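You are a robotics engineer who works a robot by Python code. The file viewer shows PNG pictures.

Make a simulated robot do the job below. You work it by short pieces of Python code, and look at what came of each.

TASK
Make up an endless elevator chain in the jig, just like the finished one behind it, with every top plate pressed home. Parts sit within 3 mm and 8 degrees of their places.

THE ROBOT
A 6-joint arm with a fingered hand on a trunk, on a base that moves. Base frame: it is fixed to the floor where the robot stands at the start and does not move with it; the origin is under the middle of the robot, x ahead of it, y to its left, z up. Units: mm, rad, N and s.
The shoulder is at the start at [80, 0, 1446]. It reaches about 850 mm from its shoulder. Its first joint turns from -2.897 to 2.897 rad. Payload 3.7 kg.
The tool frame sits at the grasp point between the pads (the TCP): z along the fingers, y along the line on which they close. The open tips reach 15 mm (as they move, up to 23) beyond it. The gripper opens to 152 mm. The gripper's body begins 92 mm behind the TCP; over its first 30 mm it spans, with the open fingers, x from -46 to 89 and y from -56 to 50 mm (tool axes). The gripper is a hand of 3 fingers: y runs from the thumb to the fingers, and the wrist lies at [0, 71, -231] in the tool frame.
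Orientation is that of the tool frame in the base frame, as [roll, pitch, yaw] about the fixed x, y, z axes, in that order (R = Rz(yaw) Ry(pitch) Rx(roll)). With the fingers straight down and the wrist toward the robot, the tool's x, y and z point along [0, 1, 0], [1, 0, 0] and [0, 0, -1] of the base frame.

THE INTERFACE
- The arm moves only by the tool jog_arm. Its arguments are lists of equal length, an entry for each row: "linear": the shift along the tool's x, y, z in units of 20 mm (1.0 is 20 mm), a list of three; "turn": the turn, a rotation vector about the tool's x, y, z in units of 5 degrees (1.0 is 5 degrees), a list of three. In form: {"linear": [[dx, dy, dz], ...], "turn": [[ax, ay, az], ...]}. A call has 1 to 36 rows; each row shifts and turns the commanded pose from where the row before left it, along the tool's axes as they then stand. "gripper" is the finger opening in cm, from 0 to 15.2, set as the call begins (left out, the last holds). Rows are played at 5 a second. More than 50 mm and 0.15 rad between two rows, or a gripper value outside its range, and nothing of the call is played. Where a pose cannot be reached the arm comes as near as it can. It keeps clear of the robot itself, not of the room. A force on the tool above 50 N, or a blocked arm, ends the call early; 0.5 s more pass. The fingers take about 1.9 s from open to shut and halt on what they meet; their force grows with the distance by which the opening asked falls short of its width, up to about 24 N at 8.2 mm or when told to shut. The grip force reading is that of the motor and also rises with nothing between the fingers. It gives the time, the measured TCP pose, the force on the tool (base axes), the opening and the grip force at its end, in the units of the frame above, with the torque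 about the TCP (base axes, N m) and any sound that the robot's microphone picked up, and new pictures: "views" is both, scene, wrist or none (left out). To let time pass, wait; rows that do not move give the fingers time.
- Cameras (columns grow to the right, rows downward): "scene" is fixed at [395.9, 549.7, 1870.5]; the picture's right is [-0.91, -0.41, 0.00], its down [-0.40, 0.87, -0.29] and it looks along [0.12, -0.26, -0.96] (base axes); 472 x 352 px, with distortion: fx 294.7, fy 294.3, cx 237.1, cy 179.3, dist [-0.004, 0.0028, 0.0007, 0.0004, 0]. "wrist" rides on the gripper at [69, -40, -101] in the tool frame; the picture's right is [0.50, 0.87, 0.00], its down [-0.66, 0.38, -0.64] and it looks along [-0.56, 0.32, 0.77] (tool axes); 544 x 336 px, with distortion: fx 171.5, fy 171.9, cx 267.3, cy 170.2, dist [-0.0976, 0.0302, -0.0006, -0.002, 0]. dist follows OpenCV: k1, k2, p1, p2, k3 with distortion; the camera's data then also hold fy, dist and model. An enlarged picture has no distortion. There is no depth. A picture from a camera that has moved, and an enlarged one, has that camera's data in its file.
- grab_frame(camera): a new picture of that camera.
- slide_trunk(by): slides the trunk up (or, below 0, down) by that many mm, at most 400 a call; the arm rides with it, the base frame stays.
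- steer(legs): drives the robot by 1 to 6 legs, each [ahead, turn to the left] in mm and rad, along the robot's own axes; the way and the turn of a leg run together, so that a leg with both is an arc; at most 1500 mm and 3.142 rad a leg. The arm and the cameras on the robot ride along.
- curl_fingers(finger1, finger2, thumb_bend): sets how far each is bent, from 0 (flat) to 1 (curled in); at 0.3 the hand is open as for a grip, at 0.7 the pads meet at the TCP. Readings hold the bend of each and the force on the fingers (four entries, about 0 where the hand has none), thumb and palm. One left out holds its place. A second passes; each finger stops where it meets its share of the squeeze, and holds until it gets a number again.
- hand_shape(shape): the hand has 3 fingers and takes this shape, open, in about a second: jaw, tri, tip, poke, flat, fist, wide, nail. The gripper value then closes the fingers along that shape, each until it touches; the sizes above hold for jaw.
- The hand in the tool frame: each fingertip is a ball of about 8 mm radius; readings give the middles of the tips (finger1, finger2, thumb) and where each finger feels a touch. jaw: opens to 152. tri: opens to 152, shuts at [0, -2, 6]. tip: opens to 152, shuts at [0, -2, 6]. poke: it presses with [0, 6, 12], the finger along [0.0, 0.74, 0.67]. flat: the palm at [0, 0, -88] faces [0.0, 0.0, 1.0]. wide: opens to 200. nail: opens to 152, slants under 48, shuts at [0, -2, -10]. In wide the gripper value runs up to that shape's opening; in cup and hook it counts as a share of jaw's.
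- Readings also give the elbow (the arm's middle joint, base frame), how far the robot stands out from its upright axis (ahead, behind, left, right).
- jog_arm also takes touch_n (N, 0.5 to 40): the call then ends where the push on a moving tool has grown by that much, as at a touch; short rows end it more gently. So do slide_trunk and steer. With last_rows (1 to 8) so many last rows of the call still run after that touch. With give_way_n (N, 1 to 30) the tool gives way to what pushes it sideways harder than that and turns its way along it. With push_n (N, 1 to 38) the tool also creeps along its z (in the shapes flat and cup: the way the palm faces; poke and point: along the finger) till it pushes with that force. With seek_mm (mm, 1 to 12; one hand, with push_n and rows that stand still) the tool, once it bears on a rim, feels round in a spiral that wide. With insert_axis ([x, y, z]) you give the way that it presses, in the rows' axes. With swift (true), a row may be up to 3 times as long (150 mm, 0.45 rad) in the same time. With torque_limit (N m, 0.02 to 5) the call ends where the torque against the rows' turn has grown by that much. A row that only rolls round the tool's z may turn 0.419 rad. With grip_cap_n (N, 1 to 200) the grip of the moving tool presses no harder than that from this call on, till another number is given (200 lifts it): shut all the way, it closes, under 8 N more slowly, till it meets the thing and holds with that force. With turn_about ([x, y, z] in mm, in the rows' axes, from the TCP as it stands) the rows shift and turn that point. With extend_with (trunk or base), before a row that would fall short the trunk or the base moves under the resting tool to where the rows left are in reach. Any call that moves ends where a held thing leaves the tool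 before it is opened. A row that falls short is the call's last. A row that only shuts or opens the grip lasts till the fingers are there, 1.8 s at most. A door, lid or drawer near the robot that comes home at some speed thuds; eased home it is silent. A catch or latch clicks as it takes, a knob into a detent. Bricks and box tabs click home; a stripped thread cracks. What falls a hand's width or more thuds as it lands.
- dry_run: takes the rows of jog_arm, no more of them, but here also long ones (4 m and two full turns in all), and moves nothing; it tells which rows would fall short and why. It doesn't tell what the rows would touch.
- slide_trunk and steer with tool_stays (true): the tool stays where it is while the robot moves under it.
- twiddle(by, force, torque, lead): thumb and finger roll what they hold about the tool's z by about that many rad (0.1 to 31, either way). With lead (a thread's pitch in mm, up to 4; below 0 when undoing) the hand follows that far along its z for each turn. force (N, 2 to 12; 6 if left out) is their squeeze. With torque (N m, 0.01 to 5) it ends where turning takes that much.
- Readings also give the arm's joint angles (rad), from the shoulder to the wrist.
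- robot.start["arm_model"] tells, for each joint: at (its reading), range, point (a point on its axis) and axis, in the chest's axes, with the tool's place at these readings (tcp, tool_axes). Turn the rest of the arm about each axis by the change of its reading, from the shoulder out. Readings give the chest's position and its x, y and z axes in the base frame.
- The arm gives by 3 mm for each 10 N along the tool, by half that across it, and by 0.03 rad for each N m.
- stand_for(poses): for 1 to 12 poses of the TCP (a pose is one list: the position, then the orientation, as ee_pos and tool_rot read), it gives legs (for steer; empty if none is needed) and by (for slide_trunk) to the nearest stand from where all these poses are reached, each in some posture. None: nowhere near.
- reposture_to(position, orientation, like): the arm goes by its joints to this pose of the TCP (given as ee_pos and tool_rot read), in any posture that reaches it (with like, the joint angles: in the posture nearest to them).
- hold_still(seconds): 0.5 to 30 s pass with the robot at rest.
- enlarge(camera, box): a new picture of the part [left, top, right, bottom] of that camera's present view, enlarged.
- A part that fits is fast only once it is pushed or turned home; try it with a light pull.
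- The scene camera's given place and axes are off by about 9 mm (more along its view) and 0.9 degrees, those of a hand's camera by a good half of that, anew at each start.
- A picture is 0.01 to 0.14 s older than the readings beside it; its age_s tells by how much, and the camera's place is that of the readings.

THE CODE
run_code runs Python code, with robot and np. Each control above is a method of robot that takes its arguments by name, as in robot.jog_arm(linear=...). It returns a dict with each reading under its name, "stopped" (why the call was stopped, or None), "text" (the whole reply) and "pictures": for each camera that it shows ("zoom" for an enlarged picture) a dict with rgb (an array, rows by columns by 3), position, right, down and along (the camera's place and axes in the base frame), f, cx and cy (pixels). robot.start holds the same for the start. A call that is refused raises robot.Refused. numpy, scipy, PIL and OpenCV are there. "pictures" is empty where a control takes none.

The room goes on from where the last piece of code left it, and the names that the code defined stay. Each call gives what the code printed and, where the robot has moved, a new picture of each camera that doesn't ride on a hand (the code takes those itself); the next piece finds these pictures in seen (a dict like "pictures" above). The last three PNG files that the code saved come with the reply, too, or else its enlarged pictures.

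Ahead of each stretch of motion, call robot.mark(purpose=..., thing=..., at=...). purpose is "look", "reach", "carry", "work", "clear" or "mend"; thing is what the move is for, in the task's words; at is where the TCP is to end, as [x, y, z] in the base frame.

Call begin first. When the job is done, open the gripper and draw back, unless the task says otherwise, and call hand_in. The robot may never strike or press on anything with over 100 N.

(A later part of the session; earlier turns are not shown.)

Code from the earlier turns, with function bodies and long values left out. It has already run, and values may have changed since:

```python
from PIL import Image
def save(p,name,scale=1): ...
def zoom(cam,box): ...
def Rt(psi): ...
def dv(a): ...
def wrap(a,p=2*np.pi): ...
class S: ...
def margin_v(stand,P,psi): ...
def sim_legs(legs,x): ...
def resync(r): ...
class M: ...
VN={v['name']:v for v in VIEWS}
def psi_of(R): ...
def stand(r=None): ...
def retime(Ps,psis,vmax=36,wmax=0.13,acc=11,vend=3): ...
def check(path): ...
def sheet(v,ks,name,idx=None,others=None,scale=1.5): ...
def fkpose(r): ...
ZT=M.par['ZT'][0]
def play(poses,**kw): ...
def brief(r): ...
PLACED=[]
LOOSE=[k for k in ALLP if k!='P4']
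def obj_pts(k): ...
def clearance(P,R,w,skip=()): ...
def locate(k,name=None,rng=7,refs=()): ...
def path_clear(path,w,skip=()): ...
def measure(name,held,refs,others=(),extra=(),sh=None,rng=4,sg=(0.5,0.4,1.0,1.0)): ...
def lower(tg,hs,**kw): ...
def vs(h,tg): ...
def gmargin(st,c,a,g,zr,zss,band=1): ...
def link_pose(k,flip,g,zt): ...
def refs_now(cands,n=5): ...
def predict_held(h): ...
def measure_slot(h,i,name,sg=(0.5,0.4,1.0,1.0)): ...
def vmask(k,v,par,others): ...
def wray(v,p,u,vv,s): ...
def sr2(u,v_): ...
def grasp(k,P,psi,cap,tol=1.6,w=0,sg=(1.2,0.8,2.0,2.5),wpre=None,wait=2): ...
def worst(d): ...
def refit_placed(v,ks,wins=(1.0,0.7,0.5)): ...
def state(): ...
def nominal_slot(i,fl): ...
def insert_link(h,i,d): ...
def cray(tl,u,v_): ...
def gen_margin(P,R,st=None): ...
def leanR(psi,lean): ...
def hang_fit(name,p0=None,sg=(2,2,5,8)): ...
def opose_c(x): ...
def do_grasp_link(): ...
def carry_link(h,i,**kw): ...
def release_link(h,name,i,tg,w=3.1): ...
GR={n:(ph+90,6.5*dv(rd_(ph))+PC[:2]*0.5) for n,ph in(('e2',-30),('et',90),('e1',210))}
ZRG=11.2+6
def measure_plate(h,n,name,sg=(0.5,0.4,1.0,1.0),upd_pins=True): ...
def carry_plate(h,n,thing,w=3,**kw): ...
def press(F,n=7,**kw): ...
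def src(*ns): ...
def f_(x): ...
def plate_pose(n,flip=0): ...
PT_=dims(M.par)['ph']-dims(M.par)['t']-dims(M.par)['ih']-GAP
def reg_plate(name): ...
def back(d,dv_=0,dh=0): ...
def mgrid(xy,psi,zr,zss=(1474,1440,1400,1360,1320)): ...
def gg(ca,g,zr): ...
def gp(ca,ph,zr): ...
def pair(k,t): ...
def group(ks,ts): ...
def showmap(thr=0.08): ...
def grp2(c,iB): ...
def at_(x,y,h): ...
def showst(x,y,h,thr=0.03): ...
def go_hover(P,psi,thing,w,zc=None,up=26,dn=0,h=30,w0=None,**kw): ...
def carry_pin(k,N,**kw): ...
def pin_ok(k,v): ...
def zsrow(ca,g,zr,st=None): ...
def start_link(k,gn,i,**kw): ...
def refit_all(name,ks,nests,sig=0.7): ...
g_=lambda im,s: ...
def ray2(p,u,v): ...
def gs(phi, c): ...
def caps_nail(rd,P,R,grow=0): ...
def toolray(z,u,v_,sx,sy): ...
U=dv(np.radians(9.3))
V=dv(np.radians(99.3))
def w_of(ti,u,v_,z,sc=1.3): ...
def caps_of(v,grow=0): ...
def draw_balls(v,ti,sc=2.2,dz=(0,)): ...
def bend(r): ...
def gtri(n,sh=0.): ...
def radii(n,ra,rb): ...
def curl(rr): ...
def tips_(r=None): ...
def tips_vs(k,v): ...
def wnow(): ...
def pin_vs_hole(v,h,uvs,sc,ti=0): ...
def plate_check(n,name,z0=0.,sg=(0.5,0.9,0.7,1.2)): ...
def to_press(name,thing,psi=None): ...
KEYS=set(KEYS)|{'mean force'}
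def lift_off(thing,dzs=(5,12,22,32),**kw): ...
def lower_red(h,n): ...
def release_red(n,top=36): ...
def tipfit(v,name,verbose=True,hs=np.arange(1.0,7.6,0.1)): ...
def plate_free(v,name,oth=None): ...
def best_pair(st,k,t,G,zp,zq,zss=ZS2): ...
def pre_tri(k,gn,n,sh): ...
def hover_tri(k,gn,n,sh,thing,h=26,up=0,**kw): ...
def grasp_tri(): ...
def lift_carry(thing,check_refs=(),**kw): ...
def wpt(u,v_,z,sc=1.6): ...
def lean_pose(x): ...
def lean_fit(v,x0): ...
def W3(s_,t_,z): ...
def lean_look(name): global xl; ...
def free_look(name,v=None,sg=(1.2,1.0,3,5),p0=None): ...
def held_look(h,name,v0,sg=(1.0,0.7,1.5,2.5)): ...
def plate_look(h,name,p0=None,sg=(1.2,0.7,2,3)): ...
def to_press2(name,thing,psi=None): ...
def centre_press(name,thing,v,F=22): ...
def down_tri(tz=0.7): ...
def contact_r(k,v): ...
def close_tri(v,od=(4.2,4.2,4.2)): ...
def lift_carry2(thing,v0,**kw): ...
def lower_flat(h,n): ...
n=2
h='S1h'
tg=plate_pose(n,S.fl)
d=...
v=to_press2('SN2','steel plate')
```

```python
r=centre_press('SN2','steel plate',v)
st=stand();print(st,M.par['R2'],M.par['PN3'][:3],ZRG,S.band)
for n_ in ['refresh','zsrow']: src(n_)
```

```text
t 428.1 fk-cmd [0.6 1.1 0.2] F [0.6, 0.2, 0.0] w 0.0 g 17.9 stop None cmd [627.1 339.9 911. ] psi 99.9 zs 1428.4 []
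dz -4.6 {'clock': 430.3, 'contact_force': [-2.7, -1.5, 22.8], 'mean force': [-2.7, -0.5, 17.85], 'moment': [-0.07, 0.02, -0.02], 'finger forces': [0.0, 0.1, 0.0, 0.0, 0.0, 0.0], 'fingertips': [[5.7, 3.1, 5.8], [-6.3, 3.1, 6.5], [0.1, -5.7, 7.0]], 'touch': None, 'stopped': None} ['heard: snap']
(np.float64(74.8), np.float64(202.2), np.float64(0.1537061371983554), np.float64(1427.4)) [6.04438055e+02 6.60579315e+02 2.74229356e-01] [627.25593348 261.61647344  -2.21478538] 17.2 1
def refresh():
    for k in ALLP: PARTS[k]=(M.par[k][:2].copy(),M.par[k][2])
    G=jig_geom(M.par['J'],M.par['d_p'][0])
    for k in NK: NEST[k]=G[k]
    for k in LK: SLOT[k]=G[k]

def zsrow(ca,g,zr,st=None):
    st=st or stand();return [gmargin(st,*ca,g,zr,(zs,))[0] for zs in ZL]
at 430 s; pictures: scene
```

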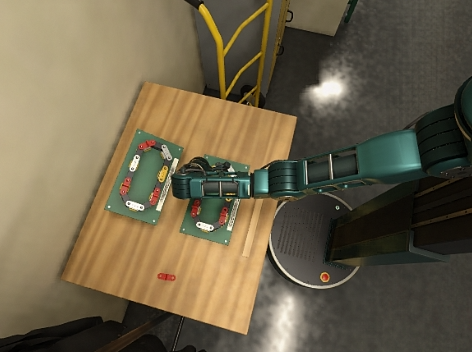

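```python
r=lift_off('steel plate',(4,12,24,40),gripper=2.0)
M.par['SN2'][:2]=M.par['PN2'][:2];reg_plate('SN2')
v=measure('SN2o',None,['PN2','IL2','IL1','RN6','PN3','YN5'],PLACED,sh=['SN2','YN5','SN4','RN6','PN3'])
for nm in ('SN2','YN5','SN4'):
    try: plate_free(v,nm)
    except Exception as e: print(nm,e)
sheet(v,v['oth'],'a.png',scale=1.2)
print(r['text'])
st=stand();x=M.par['PN3'];y=M.par['R2'];res=[]
for d_ in range(0,221,20):
  for a in np.arange(0,0.81,0.1):
    e=sim_legs([(d_,a)],st[:3])[-1]
    for zs in (1428,1400,1370,1340,1310):
      for g in GR:
        A=gmargin(tuple(e)+(zs,),y[:2],y[2],GR[g],(868,905),(zs,));B=gmargin(tuple(e)+(zs,),x[:2],x[2],GR[g],(905,945),(zs,))
        res.append((min(A[0],B[0]),d_,round(a,1),zs,g,A[0],round(np.degrees(A[3])%360),B[0],round(np.degrees(B[3])%360),e[:2].round().tolist()))
for d_ in range(0,221,20): print(max(q for q in res if q[1]==d_))
```

```text
t 431.6 fk-cmd [0. 0. 0.] F [0.0, -0.3, -0.7] w 19.6 g 0.1 stop None cmd [628.7 339.8 935.8] psi 99.9 zs 1428.0 []
SN2o {'PN2': (55, 82), 'IL2': (147, 176), 'IL1': (46, 54), 'RN6': (131, 174), 'PN3': (59, 72), 'YN5': (57, 78)} [ 0.3 -0.4  0.7 -2.4 -1.5  2.5] off [0.8 0.5 0.4]
{'SN2': (65, 79)}  vs target: along -0.26 across -0.34 yaw 0.42 z 0.35 pitch(+end up) 0.03 roll 0.02
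SN2 SN2o protrusion, lateral, score, view angle [None, (4.6, 0.45, 4.1, 28)]
{'YN5': (78, 78)}  vs target: along 0.10 across -0.00 yaw 0.96 z -0.04 pitch(+end up) 0.03 roll -0.01
YN5 SN2o protrusion, lateral, score, view angle [(4.8, -0.15, 7.5, 26), (6.0, -0.0, 7.3, 14)]
{'SN4': (18, 18)}  vs target: along 0.34 across 0.31 yaw 0.26 z 0.02 pitch(+end up) 0.00 roll -0.00
SN4 SN2o protrusion, lateral, score, view angle [None, None]
clock: 431.6
ee_pos: [626.5, 339.9, 934.3]
tool_rot: [-3.141, -0.007, -2.968]
contact_force: [0.0, -0.3, -0.7]
moment: [0.03, 0.0, 0.0]
grip_width: 19.6
grasp_force: 0.1
shape: jaw
bend: [0.65, 0.65, 0.65]
finger forces: [0.0, 0.0, 0.0, 0.0, 0.0, 0.0]
fingertips: [[15.8, 9.6, 5.9], [-16.6, 8.8, 7.2], [0.0, -18.8, 6.2]]
joint angles: [-0.248, 0.651, 0.0, 1.009, -0.696, -1.791, -1.457]
elbow: [375.3, 307.6, 1179.2]
joints allow a turn about the tool's z of: [0.873, -1.396]
trunk travel left (down, up): [-789.0, 51.0]
robot x, y, heading: [77.9, 207.1, 0.155]
stands out: [621.0, 268.0, 304.0, 304.0]
chest position: [80.2, 202.9, 1428.0]
chest axes: [[0.9882, 0.153, 0.0], [-0.153, 0.9882, -0.0001], [0.0, 0.0001, 1.0]]
(-0.29, 0, np.float64(0.8), 1340, 'e2', -0.24, 166, -0.29, 23, [80.0, 203.0])
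(-0.28, 20, np.float64(0.8), 1370, 'e2', -0.19, 166, -0.28, 23, [97.0, 213.0])
(-0.11, 40, np.float64(0.0), 1400, 'e1', -0.11, 226, -0.08, 83, [120.0, 209.0])
(-0.08, 60, np.float64(0.0), 1428, 'e1', -0.08, 226, -0.05, 83, [139.0, 212.0])
(-0.02, 80, np.float64(0.8), 1310, 'et', -0.02, 106, 0.26, 143, [146.0, 244.0])
(0.04, 100, np.float64(0.8), 1340, 'et', 0.04, 106, 0.3, 143, [163.0, 254.0])
(0.06, 120, np.float64(0.8), 1370, 'et', 0.06, 106, 0.3, 143, [180.0, 264.0])
(0.08, 140, np.float64(0.8), 1400, 'et', 0.08, 106, 0.3, 143, [196.0, 275.0])
(0.11, 160, np.float64(0.8), 1428, 'et', 0.11, 106, 0.3, 143, [213.0, 285.0])
(0.04, 180, np.float64(0.8), 1428, 'et', 0.04, 106, 0.26, 143, [229.0, 295.0])
(0.01, 200, np.float64(0.2), 1428, 'et', 0.01, 106, 0.35, 143, [273.0, 253.0])
(-0.02, 220, np.float64(0.1), 1428, 'et', -0.02, 106, 0.19, 143, [296.0, 247.0])
at 432 s; pictures: scene, a.png
```

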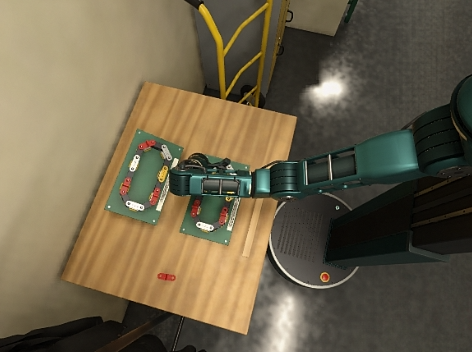

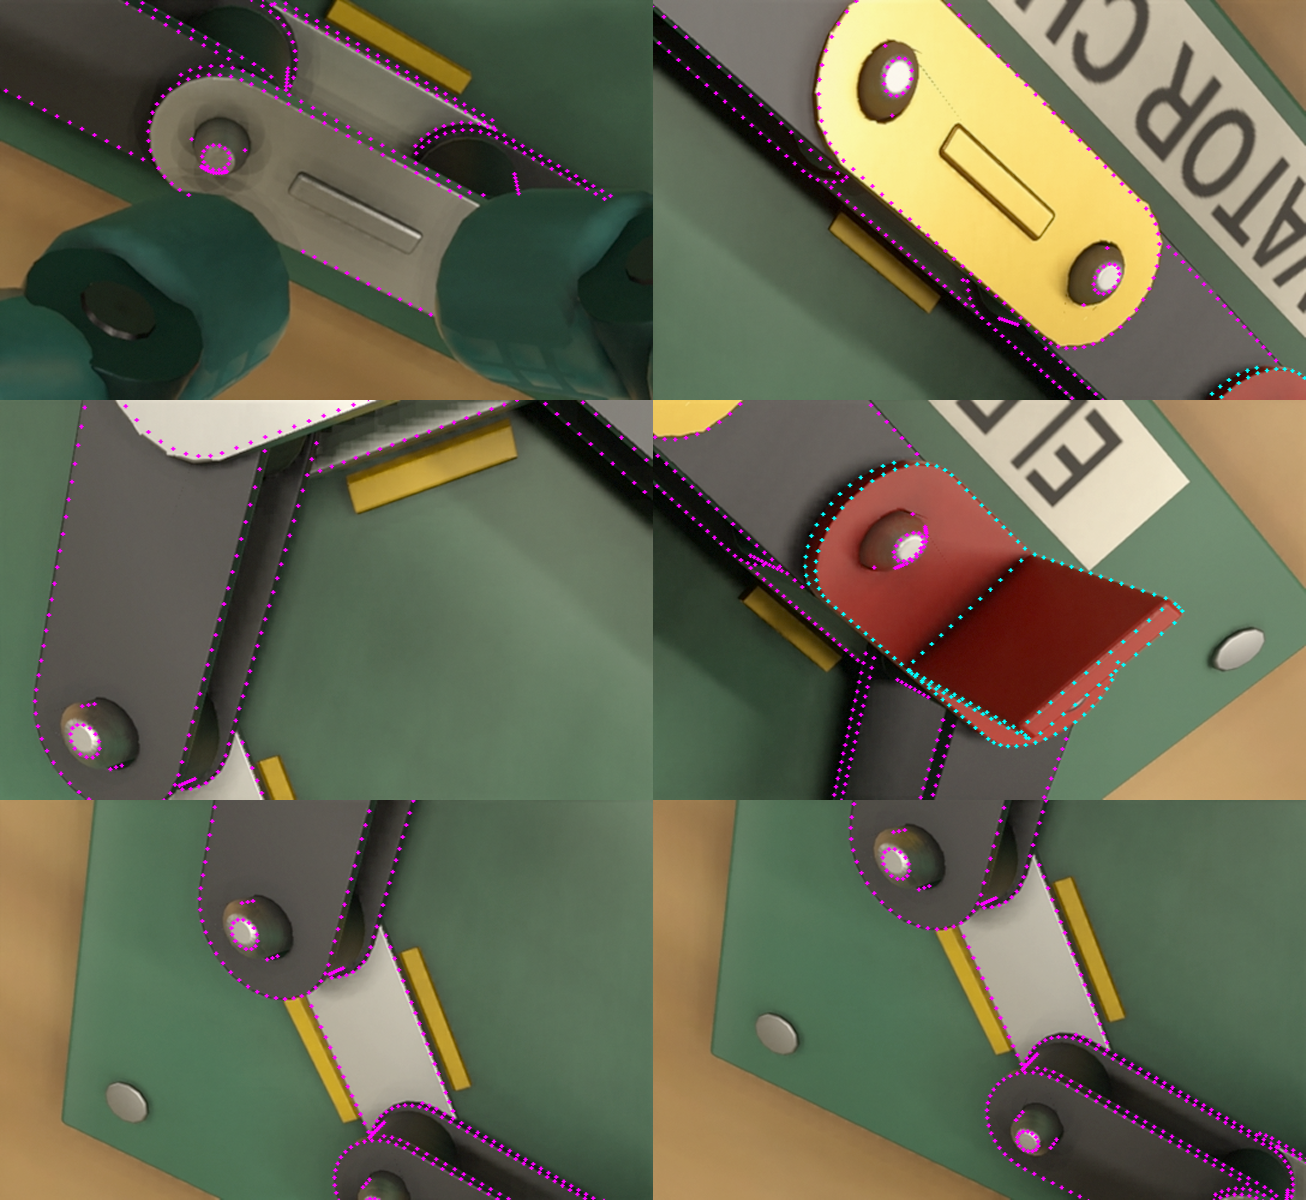

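```python
last=None
for nm,v_ in VN.items():
    b=np.array(v_['rd'].get('robot x, y, heading',[0,0,0]))
    if last is None or np.abs((b-last)*[1,1,300]).max()>20: print(nm,b,'s %.0f t %.0f'%(b[:2]@U,b[:2]@V));last=b
p=robot.grab_frame(camera='scene')['pictures']['scene'];save(p,'a.png',2)
def bp(u,v,z):
    d=np.array(p['along'])+np.array(p['right'])*(u-p['cx'])/p['f']+np.array(p['down'])*(v-p['cy'])/p['f'];o=np.array(p['position']);W=o+d*(z-o[2])/d[2];return W[:2].round(),round(W[:2]@U),round(W[:2]@V)
for u,v_ in [(247,333),(296,117),(145,82),(62,278),(166,277)]: print((u,v_),bp(u,v_,851))
for z in (150,250,350): print(z,[bp(u,v_,z) for u,v_ in[(269,240),(322,288),(320,192)]])
import os;fs=sorted([f for f in os.listdir('.') if f.endswith('.png')],key=lambda f:os.path.getmtime(f));print(len(fs),[f for f in fs if 'zoom' not in f][:60],os.getcwd())
```

```text
jig0 [2.904e+02 2.328e+02 1.600e-01] s 324 t 183
start [0.3   1.5   0.003] s 1 t 1
P4h [2.904e+02 2.328e+02 1.600e-01] s 324 t 183
B0 [1.166e+02 2.077e+02 1.500e-01] s 149 t 186
Ya [7.780e+01 2.071e+02 1.550e-01] s 110 t 192
(247, 333) (array([289., 711.]), 400, 655)
(296, 117) (array([421., -56.]), 406, -123)
(145, 82) (array([1030.,   48.]), 1024, -119)
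(62, 278) (array([907., 813.]), 1027, 656)
(166, 277) (array([598., 669.]), 698, 564)
150 [(array([295., 329.]), 344, 277), (array([-70., 448.]), 4, 454), (array([124., -60.]), 113, -79)]
250 [(array([301., 342.]), 352, 289), (array([-43., 454.]), 31, 455), (array([140., -25.]), 134, -47)]
350 [(array([306., 355.]), 360, 301), (array([-16., 460.]), 59, 457), (array([156.,  11.]), 156, -15)]
3 ['b.png', 'c.png', 'a.png'] /workdir/runs/start0
at 432 s; pictures: a.png
```

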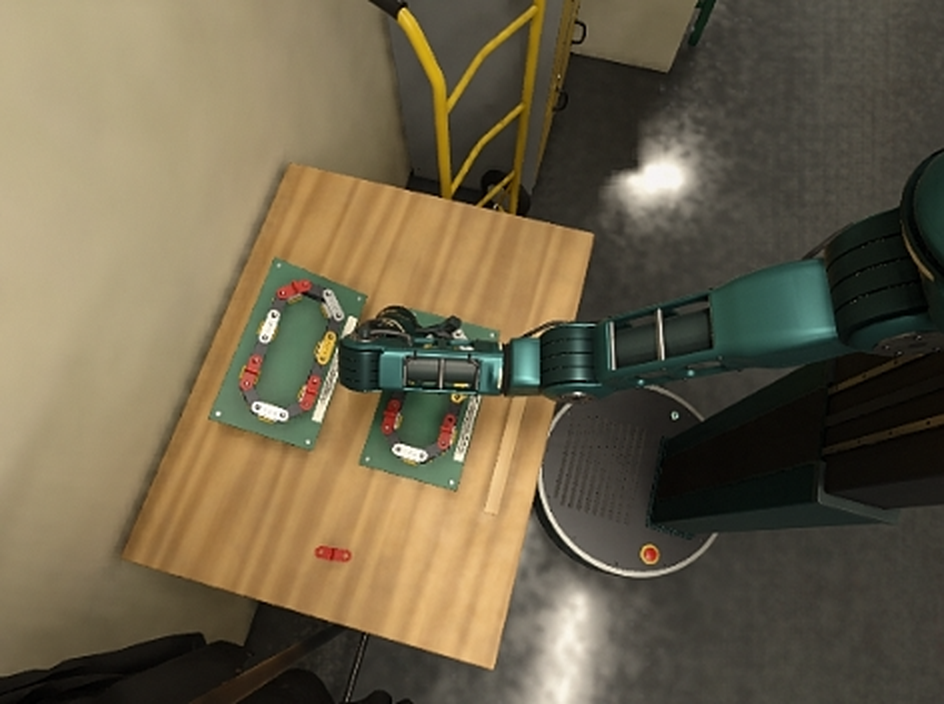

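```python
st=stand();x=M.par['PN3'];y=M.par['R2'];res=[];leg=W3(454,620,0)[:2];psi0=psi_of(S.R)
print('fin tops',obj_pts('RN1')[:,2].max(),obj_pts('R2')[:,2].max())
for d_ in range(120,261,20):
  for a in np.arange(0.5,1.61,0.1):
    tr=sim_legs([(d_,a)],st[:3]);e=tr[-1]
    for zs in (1478,1455,1428,1400):
        mp=min(margin_v(tuple(q)+(zs,),S.P+[0,0,zs-st[3]],psi0)[0] for q in tr[::3])
        A=gmargin(tuple(e)+(zs,),y[:2],y[2],GR['et'],(868,905),(zs,));B=gmargin(tuple(e)+(zs,),x[:2],x[2],GR['et'],(905,945),(zs,))
        res.append((min(A[0],B[0]),d_,round(float(a),1),zs,A[0],B[0],round(float(mp),2),e[:2].round().tolist(),round(np.linalg.norm(e[:2]-leg)-295)))
for d_ in range(120,261,20):
    for q in sorted([q for q in res if q[1]==d_ and q[6]>0.05],reverse=True)[:3]: print(q)
```

```text
fin tops 915.6298665845474 877.93532808841
(-0.06, 120, 0.8, 1400, -0.06, 0.34, 0.13, [180.0, 264.0], 158)
(-0.06, 120, 0.7, 1400, -0.06, 0.35, 0.12, [183.0, 260.0], 161)
(-0.07, 120, 0.9, 1400, -0.07, 0.33, 0.14, [176.0, 269.0], 156)
(0.1, 140, 0.9, 1400, 0.1, 0.29, 0.13, [192.0, 280.0], 140)
(0.08, 140, 1.0, 1400, 0.08, 0.28, 0.14, [187.0, 285.0], 137)
(0.08, 140, 0.8, 1400, 0.08, 0.3, 0.12, [196.0, 275.0], 143)
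(0.12, 160, 1.2, 1400, 0.12, 0.17, 0.14, [190.0, 306.0], 116)
(0.11, 160, 0.9, 1428, 0.11, 0.28, 0.12, [208.0, 291.0], 124)
(0.11, 160, 0.8, 1428, 0.11, 0.3, 0.11, [213.0, 285.0], 128)
(0.13, 180, 1.2, 1428, 0.16, 0.13, 0.13, [204.0, 319.0], 99)
(0.12, 180, 1.1, 1428, 0.12, 0.22, 0.13, [211.0, 314.0], 101)
(0.11, 180, 0.9, 1455, 0.11, 0.27, 0.1, [223.0, 302.0], 108)
(0.16, 200, 1.1, 1455, 0.16, 0.19, 0.12, [225.0, 326.0], 85)
(0.13, 200, 1.0, 1455, 0.13, 0.21, 0.11, [232.0, 320.0], 88)
(0.12, 200, 0.9, 1478, 0.12, 0.25, 0.09, [239.0, 313.0], 93)
(0.16, 220, 1.0, 1478, 0.16, 0.18, 0.1, [248.0, 331.0], 73)
(0.15, 220, 1.1, 1478, 0.19, 0.15, 0.11, [240.0, 338.0], 69)
(0.13, 220, 0.9, 1478, 0.13, 0.2, 0.08, [255.0, 324.0], 78)
(0.12, 240, 1.0, 1478, 0.12, 0.12, 0.09, [263.0, 343.0], 58)
(0.09, 240, 1.1, 1478, 0.15, 0.09, 0.1, [254.0, 350.0], 53)
(0.09, 240, 0.9, 1478, 0.09, 0.14, 0.07, [271.0, 335.0], 64)
(0.06, 260, 1.0, 1478, 0.08, 0.06, 0.08, [278.0, 355.0], 43)
(0.05, 260, 0.9, 1478, 0.05, 0.08, 0.07, [287.0, 346.0], 50)
(0.04, 260, 1.1, 1478, 0.12, 0.04, 0.09, [269.0, 363.0], 37)
at 432 s; pictures: none, as the robot has not moved
```

```python
robot.mark(purpose='reach',thing='red flight plate',at=[604,660,869])
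r=resync(robot.steer(legs=[[170,0.95]],tool_stays=True));S.P,S.R=fkpose(r);brief(r);print(r['robot x, y, heading'],r['stopped'],r['stands out'],[l for l in r['text'].split('\n') if l.split(':')[0] not in KEYS])
st=stand();print(st)
for zs in (1455,1428,1400):
    print(zs,gmargin(st,y[:2],y[2],GR['et'],(868,905),(zs,)),gmargin(st,x[:2],x[2],GR['et'],(905,945),(zs,)))
v=measure('B9',None,['PN2','IL2','IL1','RN6','PN3','YN5'],PLACED,rng=14);sheet(v,v['oth'],'a.png',[0,1,2,3],scale=1.2)
```

```text
t 439.8 fk-cmd [0. 0. 0.] F [0.2, 0.6, 0.2] w 19.7 g 0.0 stop None cmd [630.2 338.3 934.3] psi 99.5 zs 1427.4 []
[216.1, 299.4, 1.097] None [341.0, 268.0, 304.0, 407.0] []
(np.float64(213.1), np.float64(300.2), np.float64(1.096951835208209), np.float64(1427.4))
1455 (0.04, 0, 1455, np.float64(1.8450256827119214)) (0.28, 1, 1455, np.float64(2.4976035966441907))
1428 (0.1, 0, 1428, np.float64(1.8450256827119214)) (0.25, 1, 1428, np.float64(2.4976035966441907))
1400 (0.01, 0, 1400, np.float64(1.8450256827119214)) (0.22, 1, 1400, np.float64(2.4976035966441907))
B9 {'PN2': (50, 64), 'IL2': (132, 177), 'IL1': (52, 64), 'RN6': (152, 172), 'PN3': (62, 72), 'YN5': (51, 76)} [-0.7  0.6 -0.2 -3.8 -0.9  3. ] off [-1.2  1.6 -0.6]
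at 440 s; pictures: scene, a.png
```

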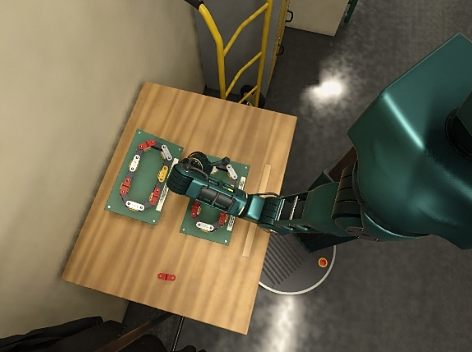

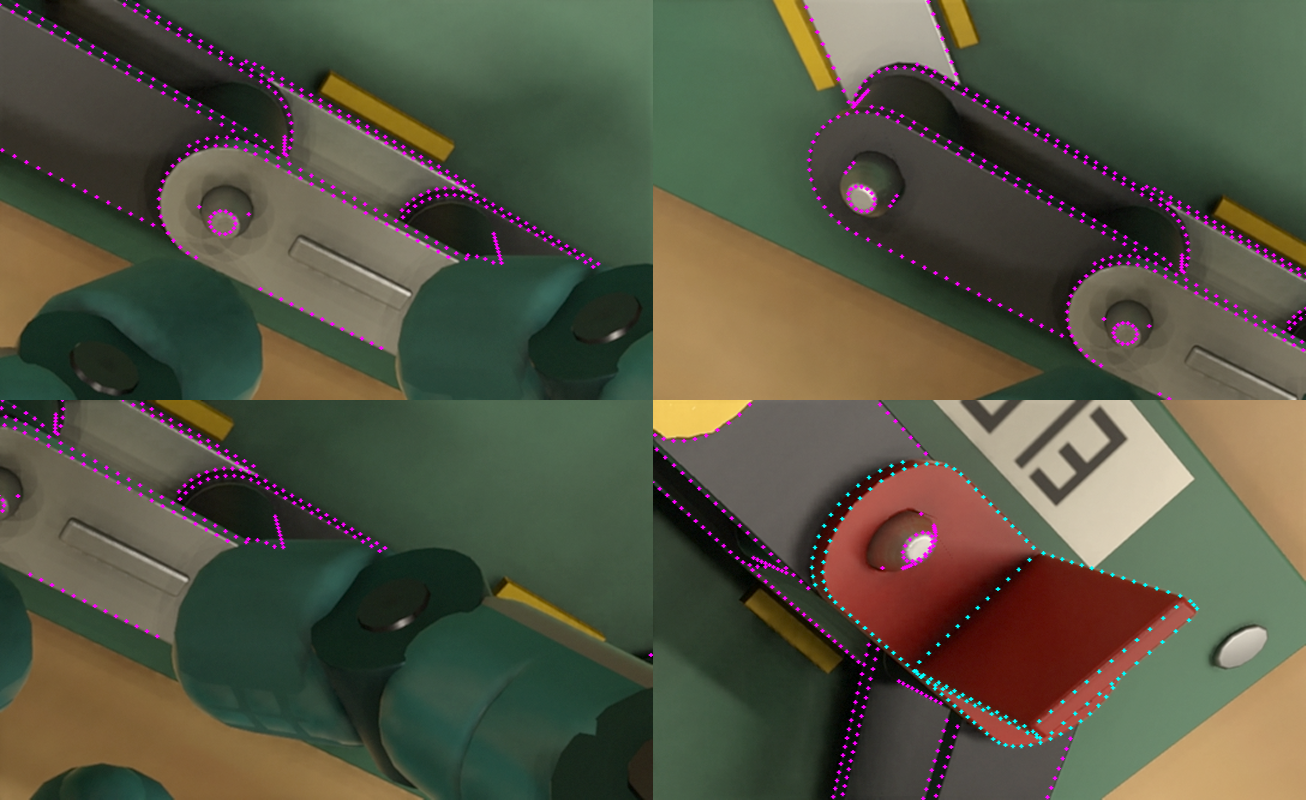

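```python
pw=robot.grab_frame(camera='wrist')['pictures']['wrist'];save(pw,'b.png',2)
ps=robot.grab_frame(camera='scene')['pictures']['scene']
zs_=zoom('scene',(0,215,240,352));save(zs_,'a.png',2.4)
zw=zoom('wrist',(340,170,544,336));save(zw,'c.png',2)
for q in (zs_,zw): print({k:(np.round(q[k],3).tolist() if k!='rgb' else q[k].shape) for k in('position','right','down','along','f','cx','cy','rgb')})
```

```text
{'position': [395.9, 549.7, 1870.5], 'right': [-0.911, -0.413, 0.0], 'down': [-0.396, 0.871, -0.291], 'along': [0.12, -0.265, -0.957], 'f': 578.4, 'cx': 466.2, 'cy': -4.6, 'rgb': (351, 472, 3)}
{'position': [570.9, 285.0, 1036.5], 'right': [-0.636, 0.772, 0.006], 'down': [0.594, 0.484, 0.643], 'along': [0.493, 0.412, -0.766], 'f': 317.1, 'cx': -64.1, 'cy': 0.3, 'rgb': (333, 544, 3)}
at 440 s; pictures: b.png, a.png, c.png
```

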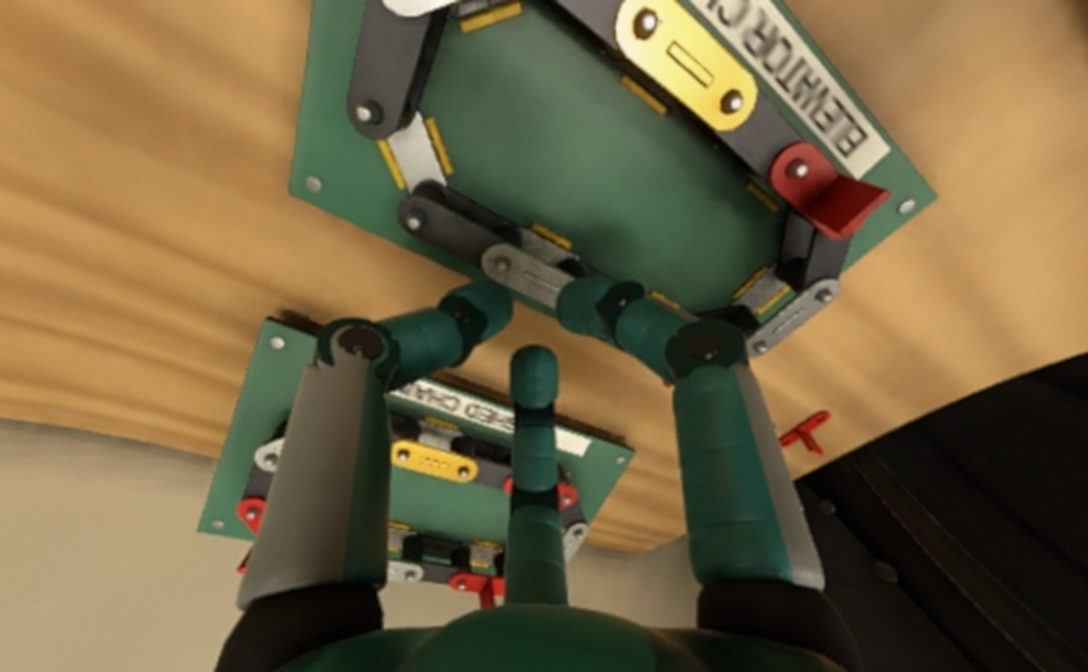

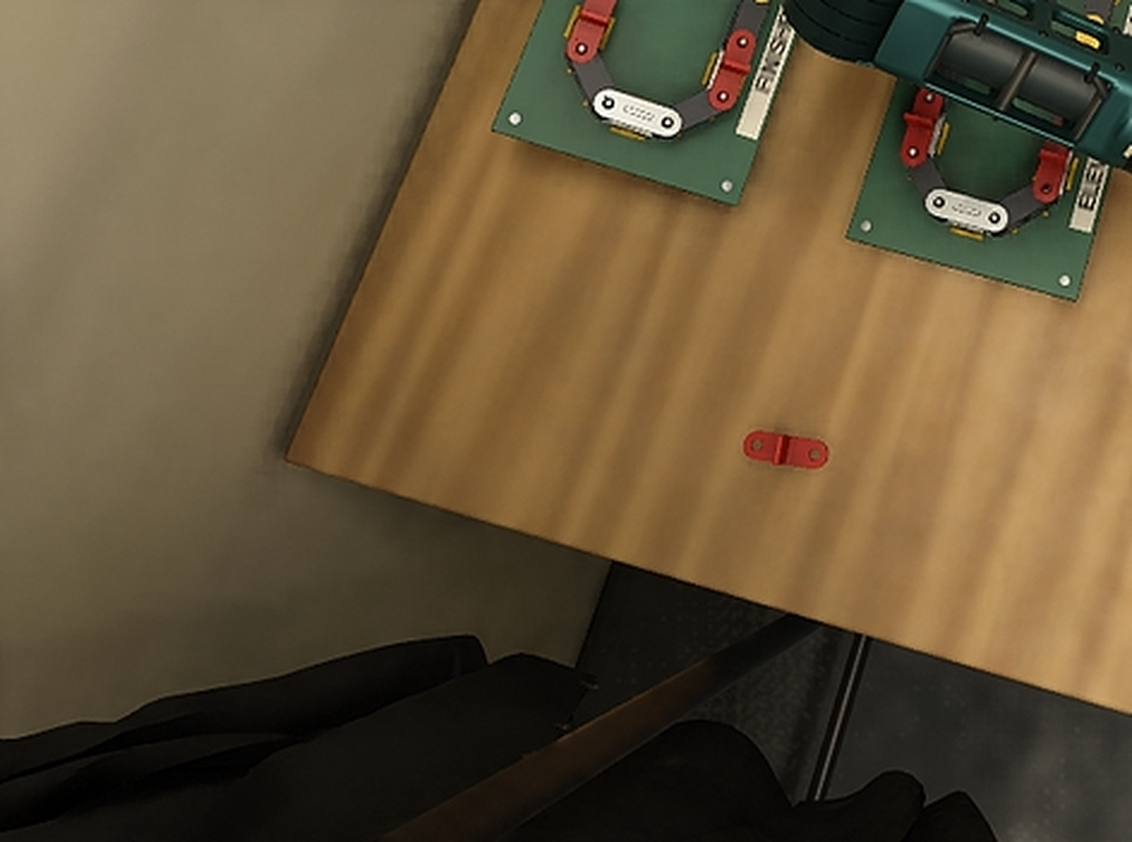

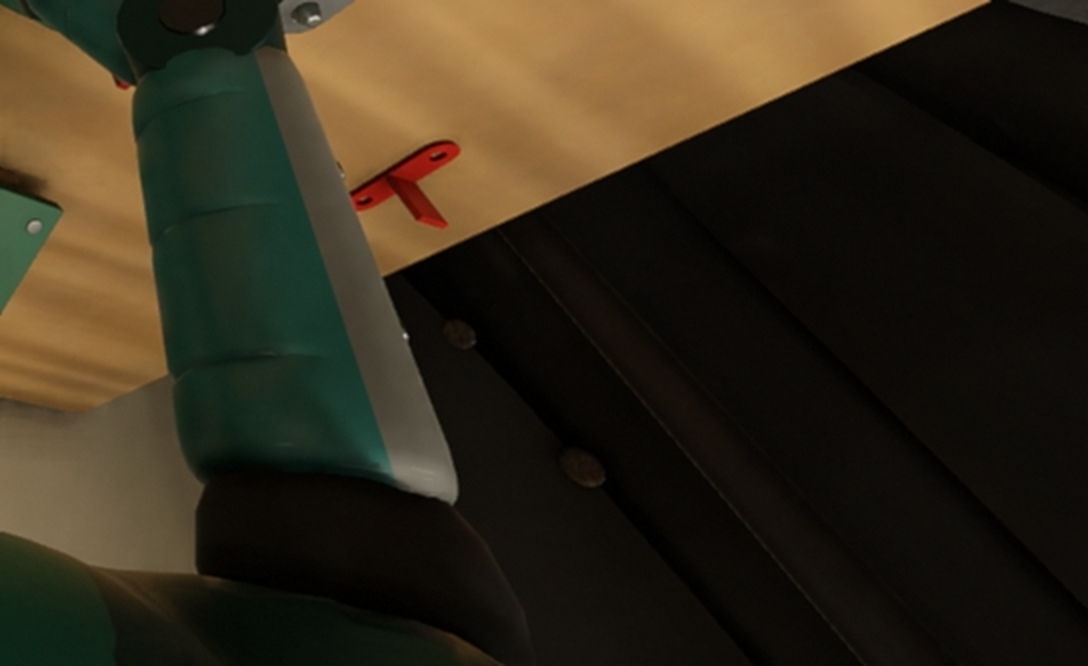

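```python
def ray(q,u,v,sc):
    d=np.array(q['along'])+np.array(q['right'])*(u/sc-q['cx'])/q['f']+np.array(q['down'])*(v/sc-q['cy'])/q['f'];return np.array(q['position'],float),d/np.linalg.norm(d)
def brg(q,pts,sc): return [np.degrees(np.arctan2(*ray(q,u,v,sc)[1][1::-1])) for u,v in pts]
b1=brg(zw,[(500,230),(868,666),(545,210),(945,666)],2);b2=brg(zs_,[(795,613),(385,838),(822,627),(510,842)],2.4);print(np.round(b1,1),np.round(b2,1))
o1=np.array(zw['position'])[:2];o2=np.array(zs_['position'])[:2];d1=dv(np.radians(np.mean(b1)));d2=dv(np.radians(np.mean(b2)))
k=np.linalg.solve(np.c_[d1,-d2],o2-o1);post=o1+k[0]*d1;print('post',post.round(),'r',k[0]*np.radians(abs(np.mean(b1[:2])-np.mean(b1[2:])))/2,'t',post@V)
def tri(a,b):
    k=np.linalg.lstsq(np.c_[a[1],-b[1]],b[0]-a[0],rcond=None)[0];p,q=a[0]+k[0]*a[1],b[0]+k[1]*b[1];return ((p+q)/2).round(),round(np.linalg.norm(p-q))
for a in [(458,333),(582,466)]:
    for b in [(590,684),(565,727)]: print(a,b,tri(ray(zw,*a,2),ray(zs_,*b,2.4)))
P,psi=link_pose('R2',0,GR['et'],ZT+ZRG);wr=P+Rt(psi)@[0,71,-231];print(P,np.degrees(psi),'wrist',wr.round(),'to post',np.linalg.norm(wr[:2]-post))
def px(q,W,sc): d=W-np.array(q['position']);z=d@np.array(q['along']);return (np.array([d@np.array(q['right']),d@np.array(q['down'])])/z*q['f']+[q['cx'],q['cy']])*sc
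import cv2
im=cv2.resize(zs_['rgb'],None,fx=2.4,fy=2.4);im=(255*(im/255.)**0.6).astype(np.uint8)
for z in (0,30):
  for a in np.arange(0,360,10): u=px(zs_,wr+np.r_[60*dv(np.radians(a)),z],2.4);cv2.circle(im,(int(u[0]),int(u[1])),3,(0,255,255),-1)
Image.fromarray(im).save('a.png')
```

```text
[86.7 86.9 89.4 89. ] [55.2 53.5 59.3 58.5]
post [591. 845.] r 11.829833567659191 t 738.7963884616516
(458, 333) (590, 684) (array([651., 850., 861.]), 17)
(458, 333) (565, 727) (array([656., 883., 852.]), 18)
(582, 466) (590, 684) (array([633., 827., 939.]), 20)
(582, 466) (565, 727) (array([637., 855., 934.]), 20)
[606.58186062 654.06651224 868.33581085] 105.71218471263643 wrist [ 587.  722. 1099.] to post 122.9753212032643
at 440 s; pictures: a.png
```

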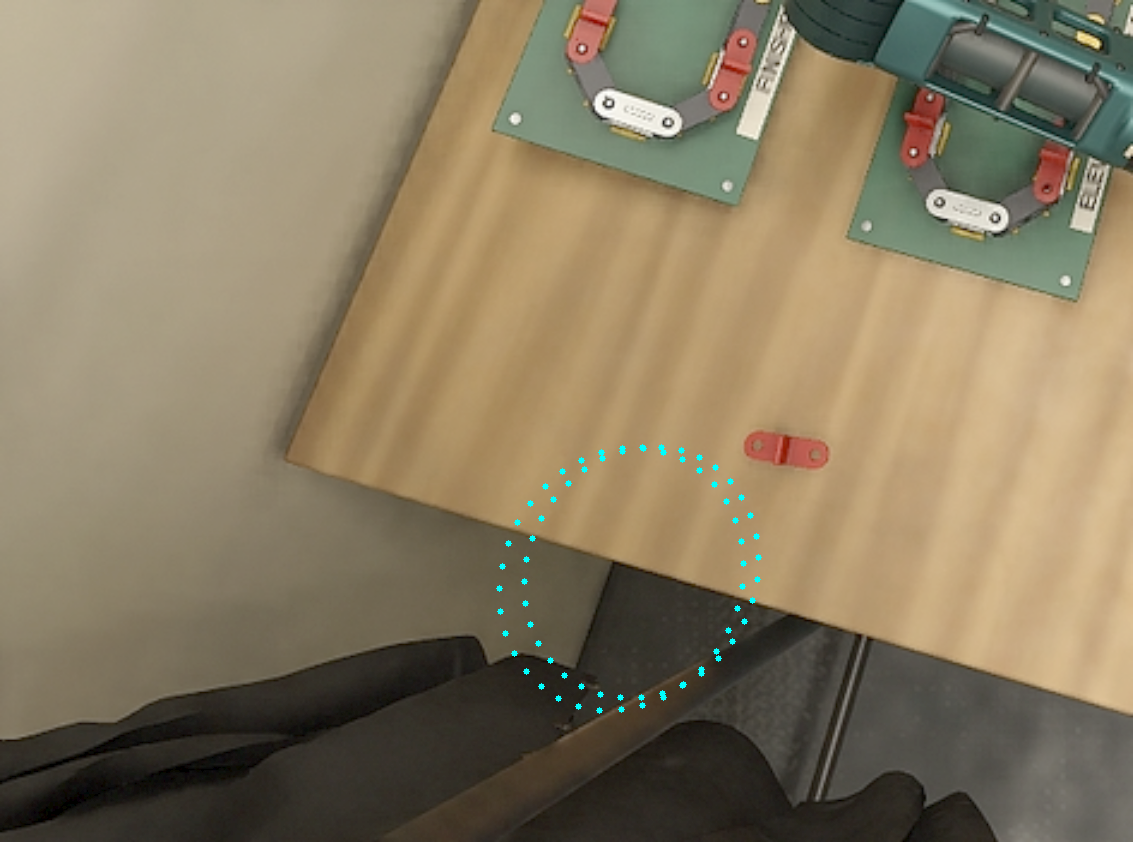

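```python
P,psi=link_pose('R2',0,GR['et'],ZT+ZRG);P1=P+S.off+[0,0,30];ps_=psi+S.dpsi;P0=S.P.copy();psi0=psi_of(S.R)
u=np.linspace(0,1,150);sm=lambda t:np.clip(t,0,1)**2*(3-2*np.clip(t,0,1))
xy=P0[:2]+np.outer(u,P1[:2]-P0[:2]);z=P0[2]+11*sm(u/0.15)+(P1[2]-P0[2]-11)*sm((u-0.42)/0.5)
Pr,pp=retime(np.c_[xy,z],psi0+wrap(ps_-psi0)*sm(u/0.5),vend=2);pa=[(a,Rt(b)) for a,b in zip(Pr,pp)]
print(margin_v(stand(),Pr,pp)[0].round(2));c=path_clear(pa,20);print(c)
if check(pa) and min(list(c.values())+[99])>6:
    robot.mark(purpose='reach',thing='red flight plate',at=(P+S.off).tolist())
    r=play(pa,gripper=2.0,views='wrist');brief(r);save(r['pictures']['wrist'],'b.png',2)
    v,g=locate('R2',rng=9);print(g,M.par['R2']);sheet(v,['R2'],'a.png',[0],scale=1.8)
```

```text
[0.18 0.15 0.11 0.08 0.05 0.03 0.02 0.03 0.05 0.08 0.09 0.11 0.12 0.12]
{'R2': 9.9}
rows 14 margin 0.02 end 0.12 every row is in reach
t 443.0 fk-cmd [-0.   0.3  0.2] F [0.4, -0.1, -0.1] w 19.7 g 0.1 stop None cmd [605.4 655.7 897.7] psi 105.6 zs 1427.4 []
R2a {'R2': (166, 185)} moved [-0.1  0.5] 0.1 view [-0.   0.   0.1 -0.9 -0.7 -0. ] off [-0.6  1.5  0.3] -0.06
0.8972972972972973 [6.04295472e+02 6.61089090e+02 2.76146337e-01]
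at 443 s; pictures: scene, b.png, a.png
```

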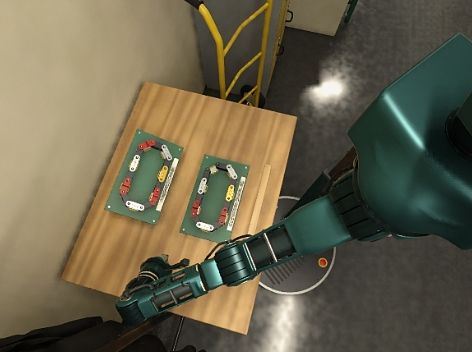

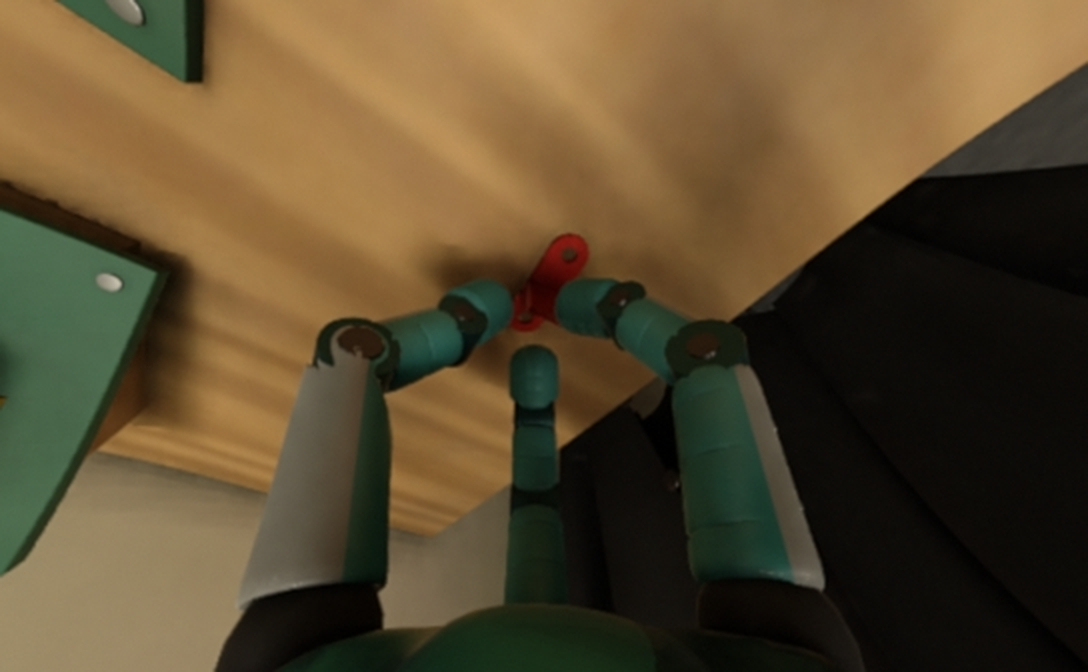

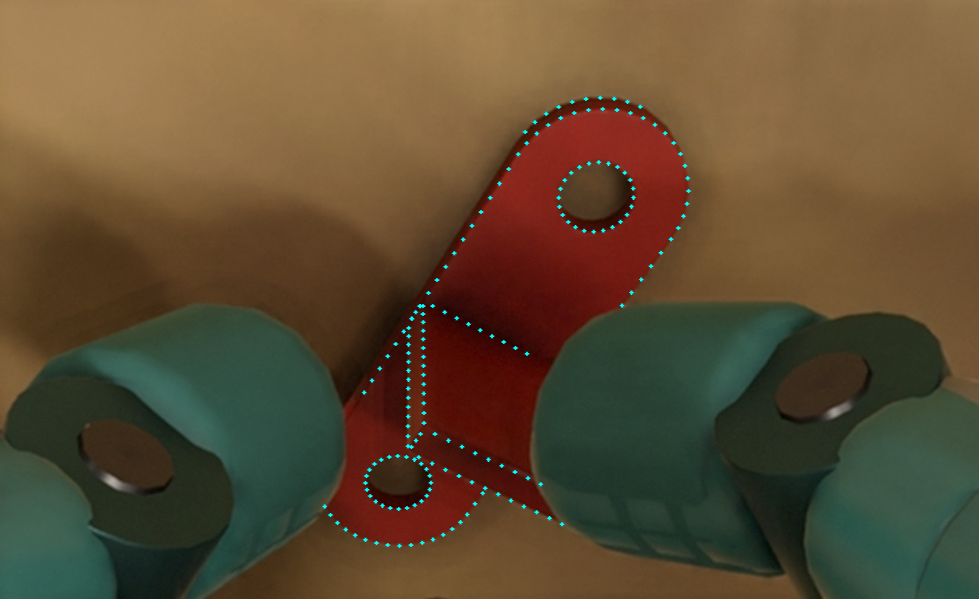

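```python
z1=zoom('scene',(95,120,265,250));save(z1,'c.png',2.2)
P,psi=link_pose('R2',0,GR['et'],ZT+ZRG+1.2);print(clearance(P,Rt(psi),20),margin_v(stand(),P+S.off,psi))
v=grasp('R2',P,psi,14,tol=1.3,sg=(0.8,0.6,2,2));ok=pin_ok('R2',v);print(ok);sheet(v,['R2h'] if 'R2' not in LOOSE else ['R2'],'a.png',[0],scale=1.8)
```

```text
{'R2': 0.8} (np.float64(0.19775072187164028), np.float64(1.0390559934603045))
t 443.9 fk-cmd [-1.1 -0.4  0.1] F [-0.3, -0.9, -0.3] w 19.7 g 0.1 stop None cmd [605.9 656.1 869.8] psi 105.8 zs 1427.4 []
{'R2': (154, 170)} err [ 1.01  0.7  -0.74] 0.18
t 445.5 fk-cmd [-1.1 -0.6  0.1] F [0.5, -0.1, -0.4] w 1.5 g 9.8 stop None cmd [605.9 656.1 869.8] psi 105.8 zs 1427.4 []
[8.8, 9.0, 0.0, 0.0, 7.9, 0.0] [[7.5, 4.5, 6.2], [-7.0, 4.2, 5.7], [0.1, -8.0, 4.6]] [[3.3, 5.0, 6.1], [-0.5, 3.8, 6.2], [-0.4, -2.2, 6.3]]
 gripped {'R2h': (103, 111)} xy -2.03 -0.96 yaw -0.49 z 0.38 tilt -2.60 1.16 sd xy 0.16 0.35 yaw 0.79 z 0.50 tilt 0.82 0.93
 in tool [ 1.3  6.9 18.7]
good 0.91 tilt 2.8
True
at 446 s; pictures: scene, c.png, a.png
```

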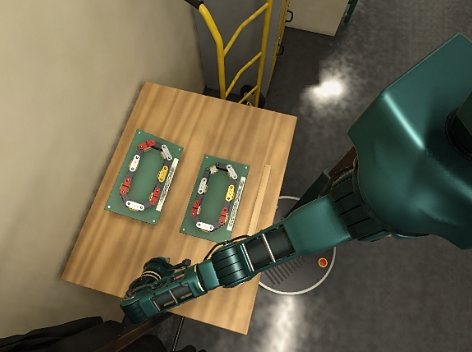

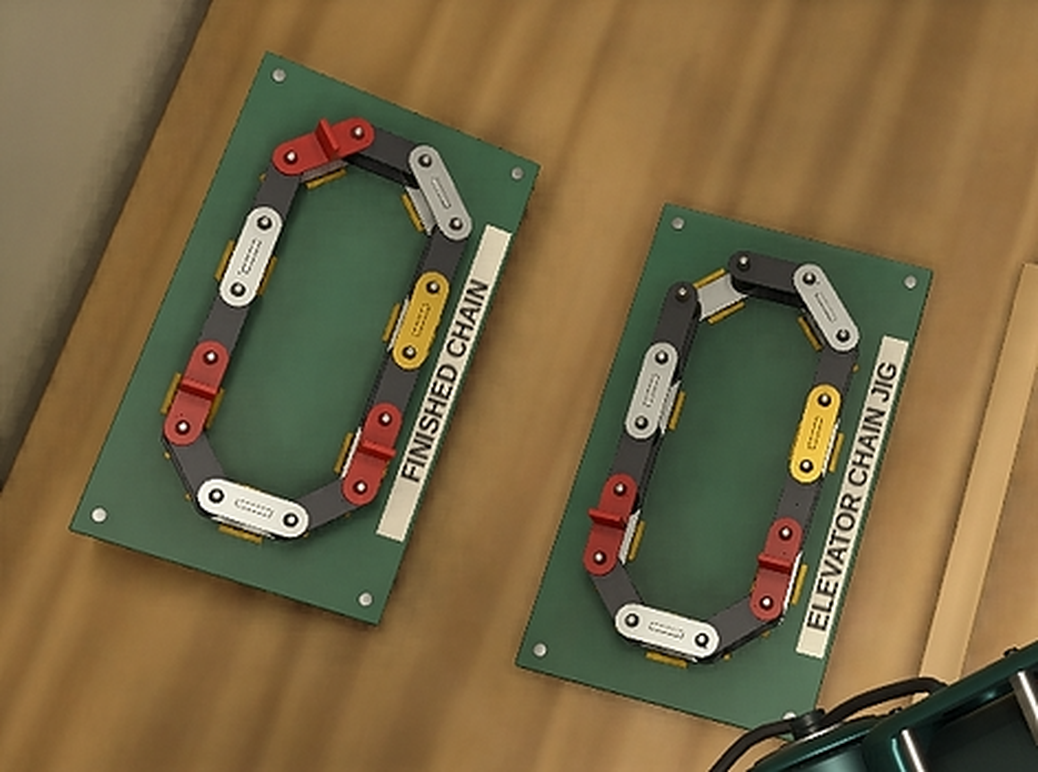

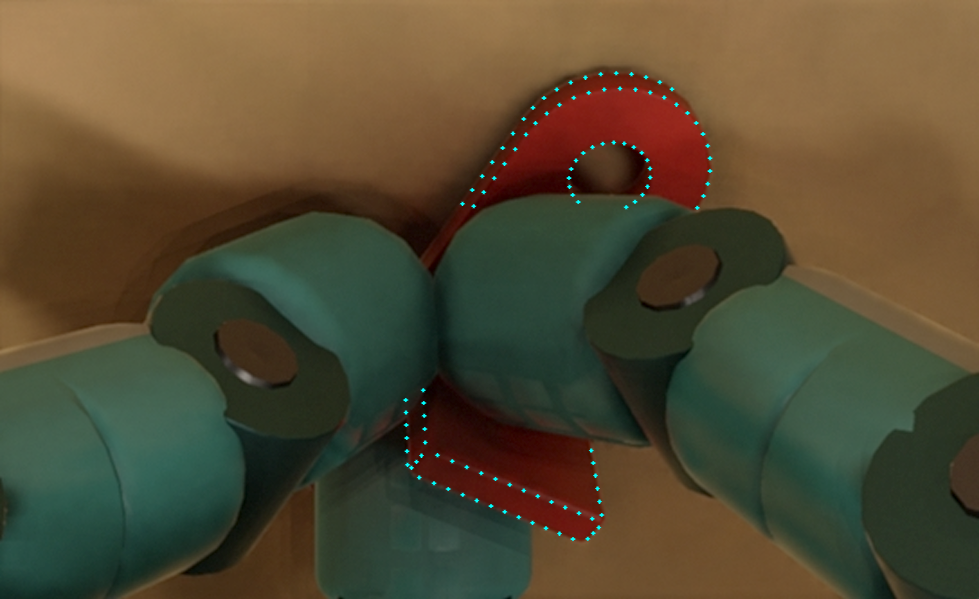

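```python
S.held='R2h';d=carry_plate('R2h',3,'red flight plate',up=18,zbot=924)
```

```text
flip 1
held clear {'RN1': 7.9, 'IL2': 13.3, 'PN3': 4.5, 'IL3': 13.3} hand clear {'RN1': 11.9, 'PN3': 11.1}
rows 18 margin 0.01 end 0.28 every row is in reach
t 449.6 fk-cmd [-0.6 -0.1  0.3] F [0.4, 0.1, -0.8] w 0.9 g 9.8 stop None cmd [634.3 259.9 918.6] psi 143.6 zs 1427.4 []
[8.8, 9.2, 0.0, 0.0, 7.1, 0.0] [[7.5, 4.5, 6.2], [-7.0, 4.2, 5.7], [0.1, -6.8, 4.5]]
R2hp {'PN3': (20, 25), 'IL3': (139, 184), 'IL2': (22, 31), 'SN4': (72, 102), 'RN1': (108, 166), 'PN4': (69, 92)} [ 0.4 -0.4  1.3 -2.4  2.3  2.4] off [-0.4  2.2 -1.5]
 held {'R2h': (93, 108)} moved xy 0.10 0.24 yaw -0.89 z -0.18 tilt -0.67 -1.16 sd xy 0.26 0.30 yaw 0.72 z 0.55 tilt 0.98 0.69
 pins {'PN3': ((24, 26), [-0.0, 0.09], -0.19), 'IL3': ((154, 183), [-0.26, 0.06], 0.24), 'IL2': ((26, 31), [-0.27, -0.0], -0.25)}
 vs target: along 0.50 across -0.50 yaw -0.66 z 12.52 pitch(+end up) -0.14 roll -1.37
at 450 s; pictures: scene, b.png, a.png
```

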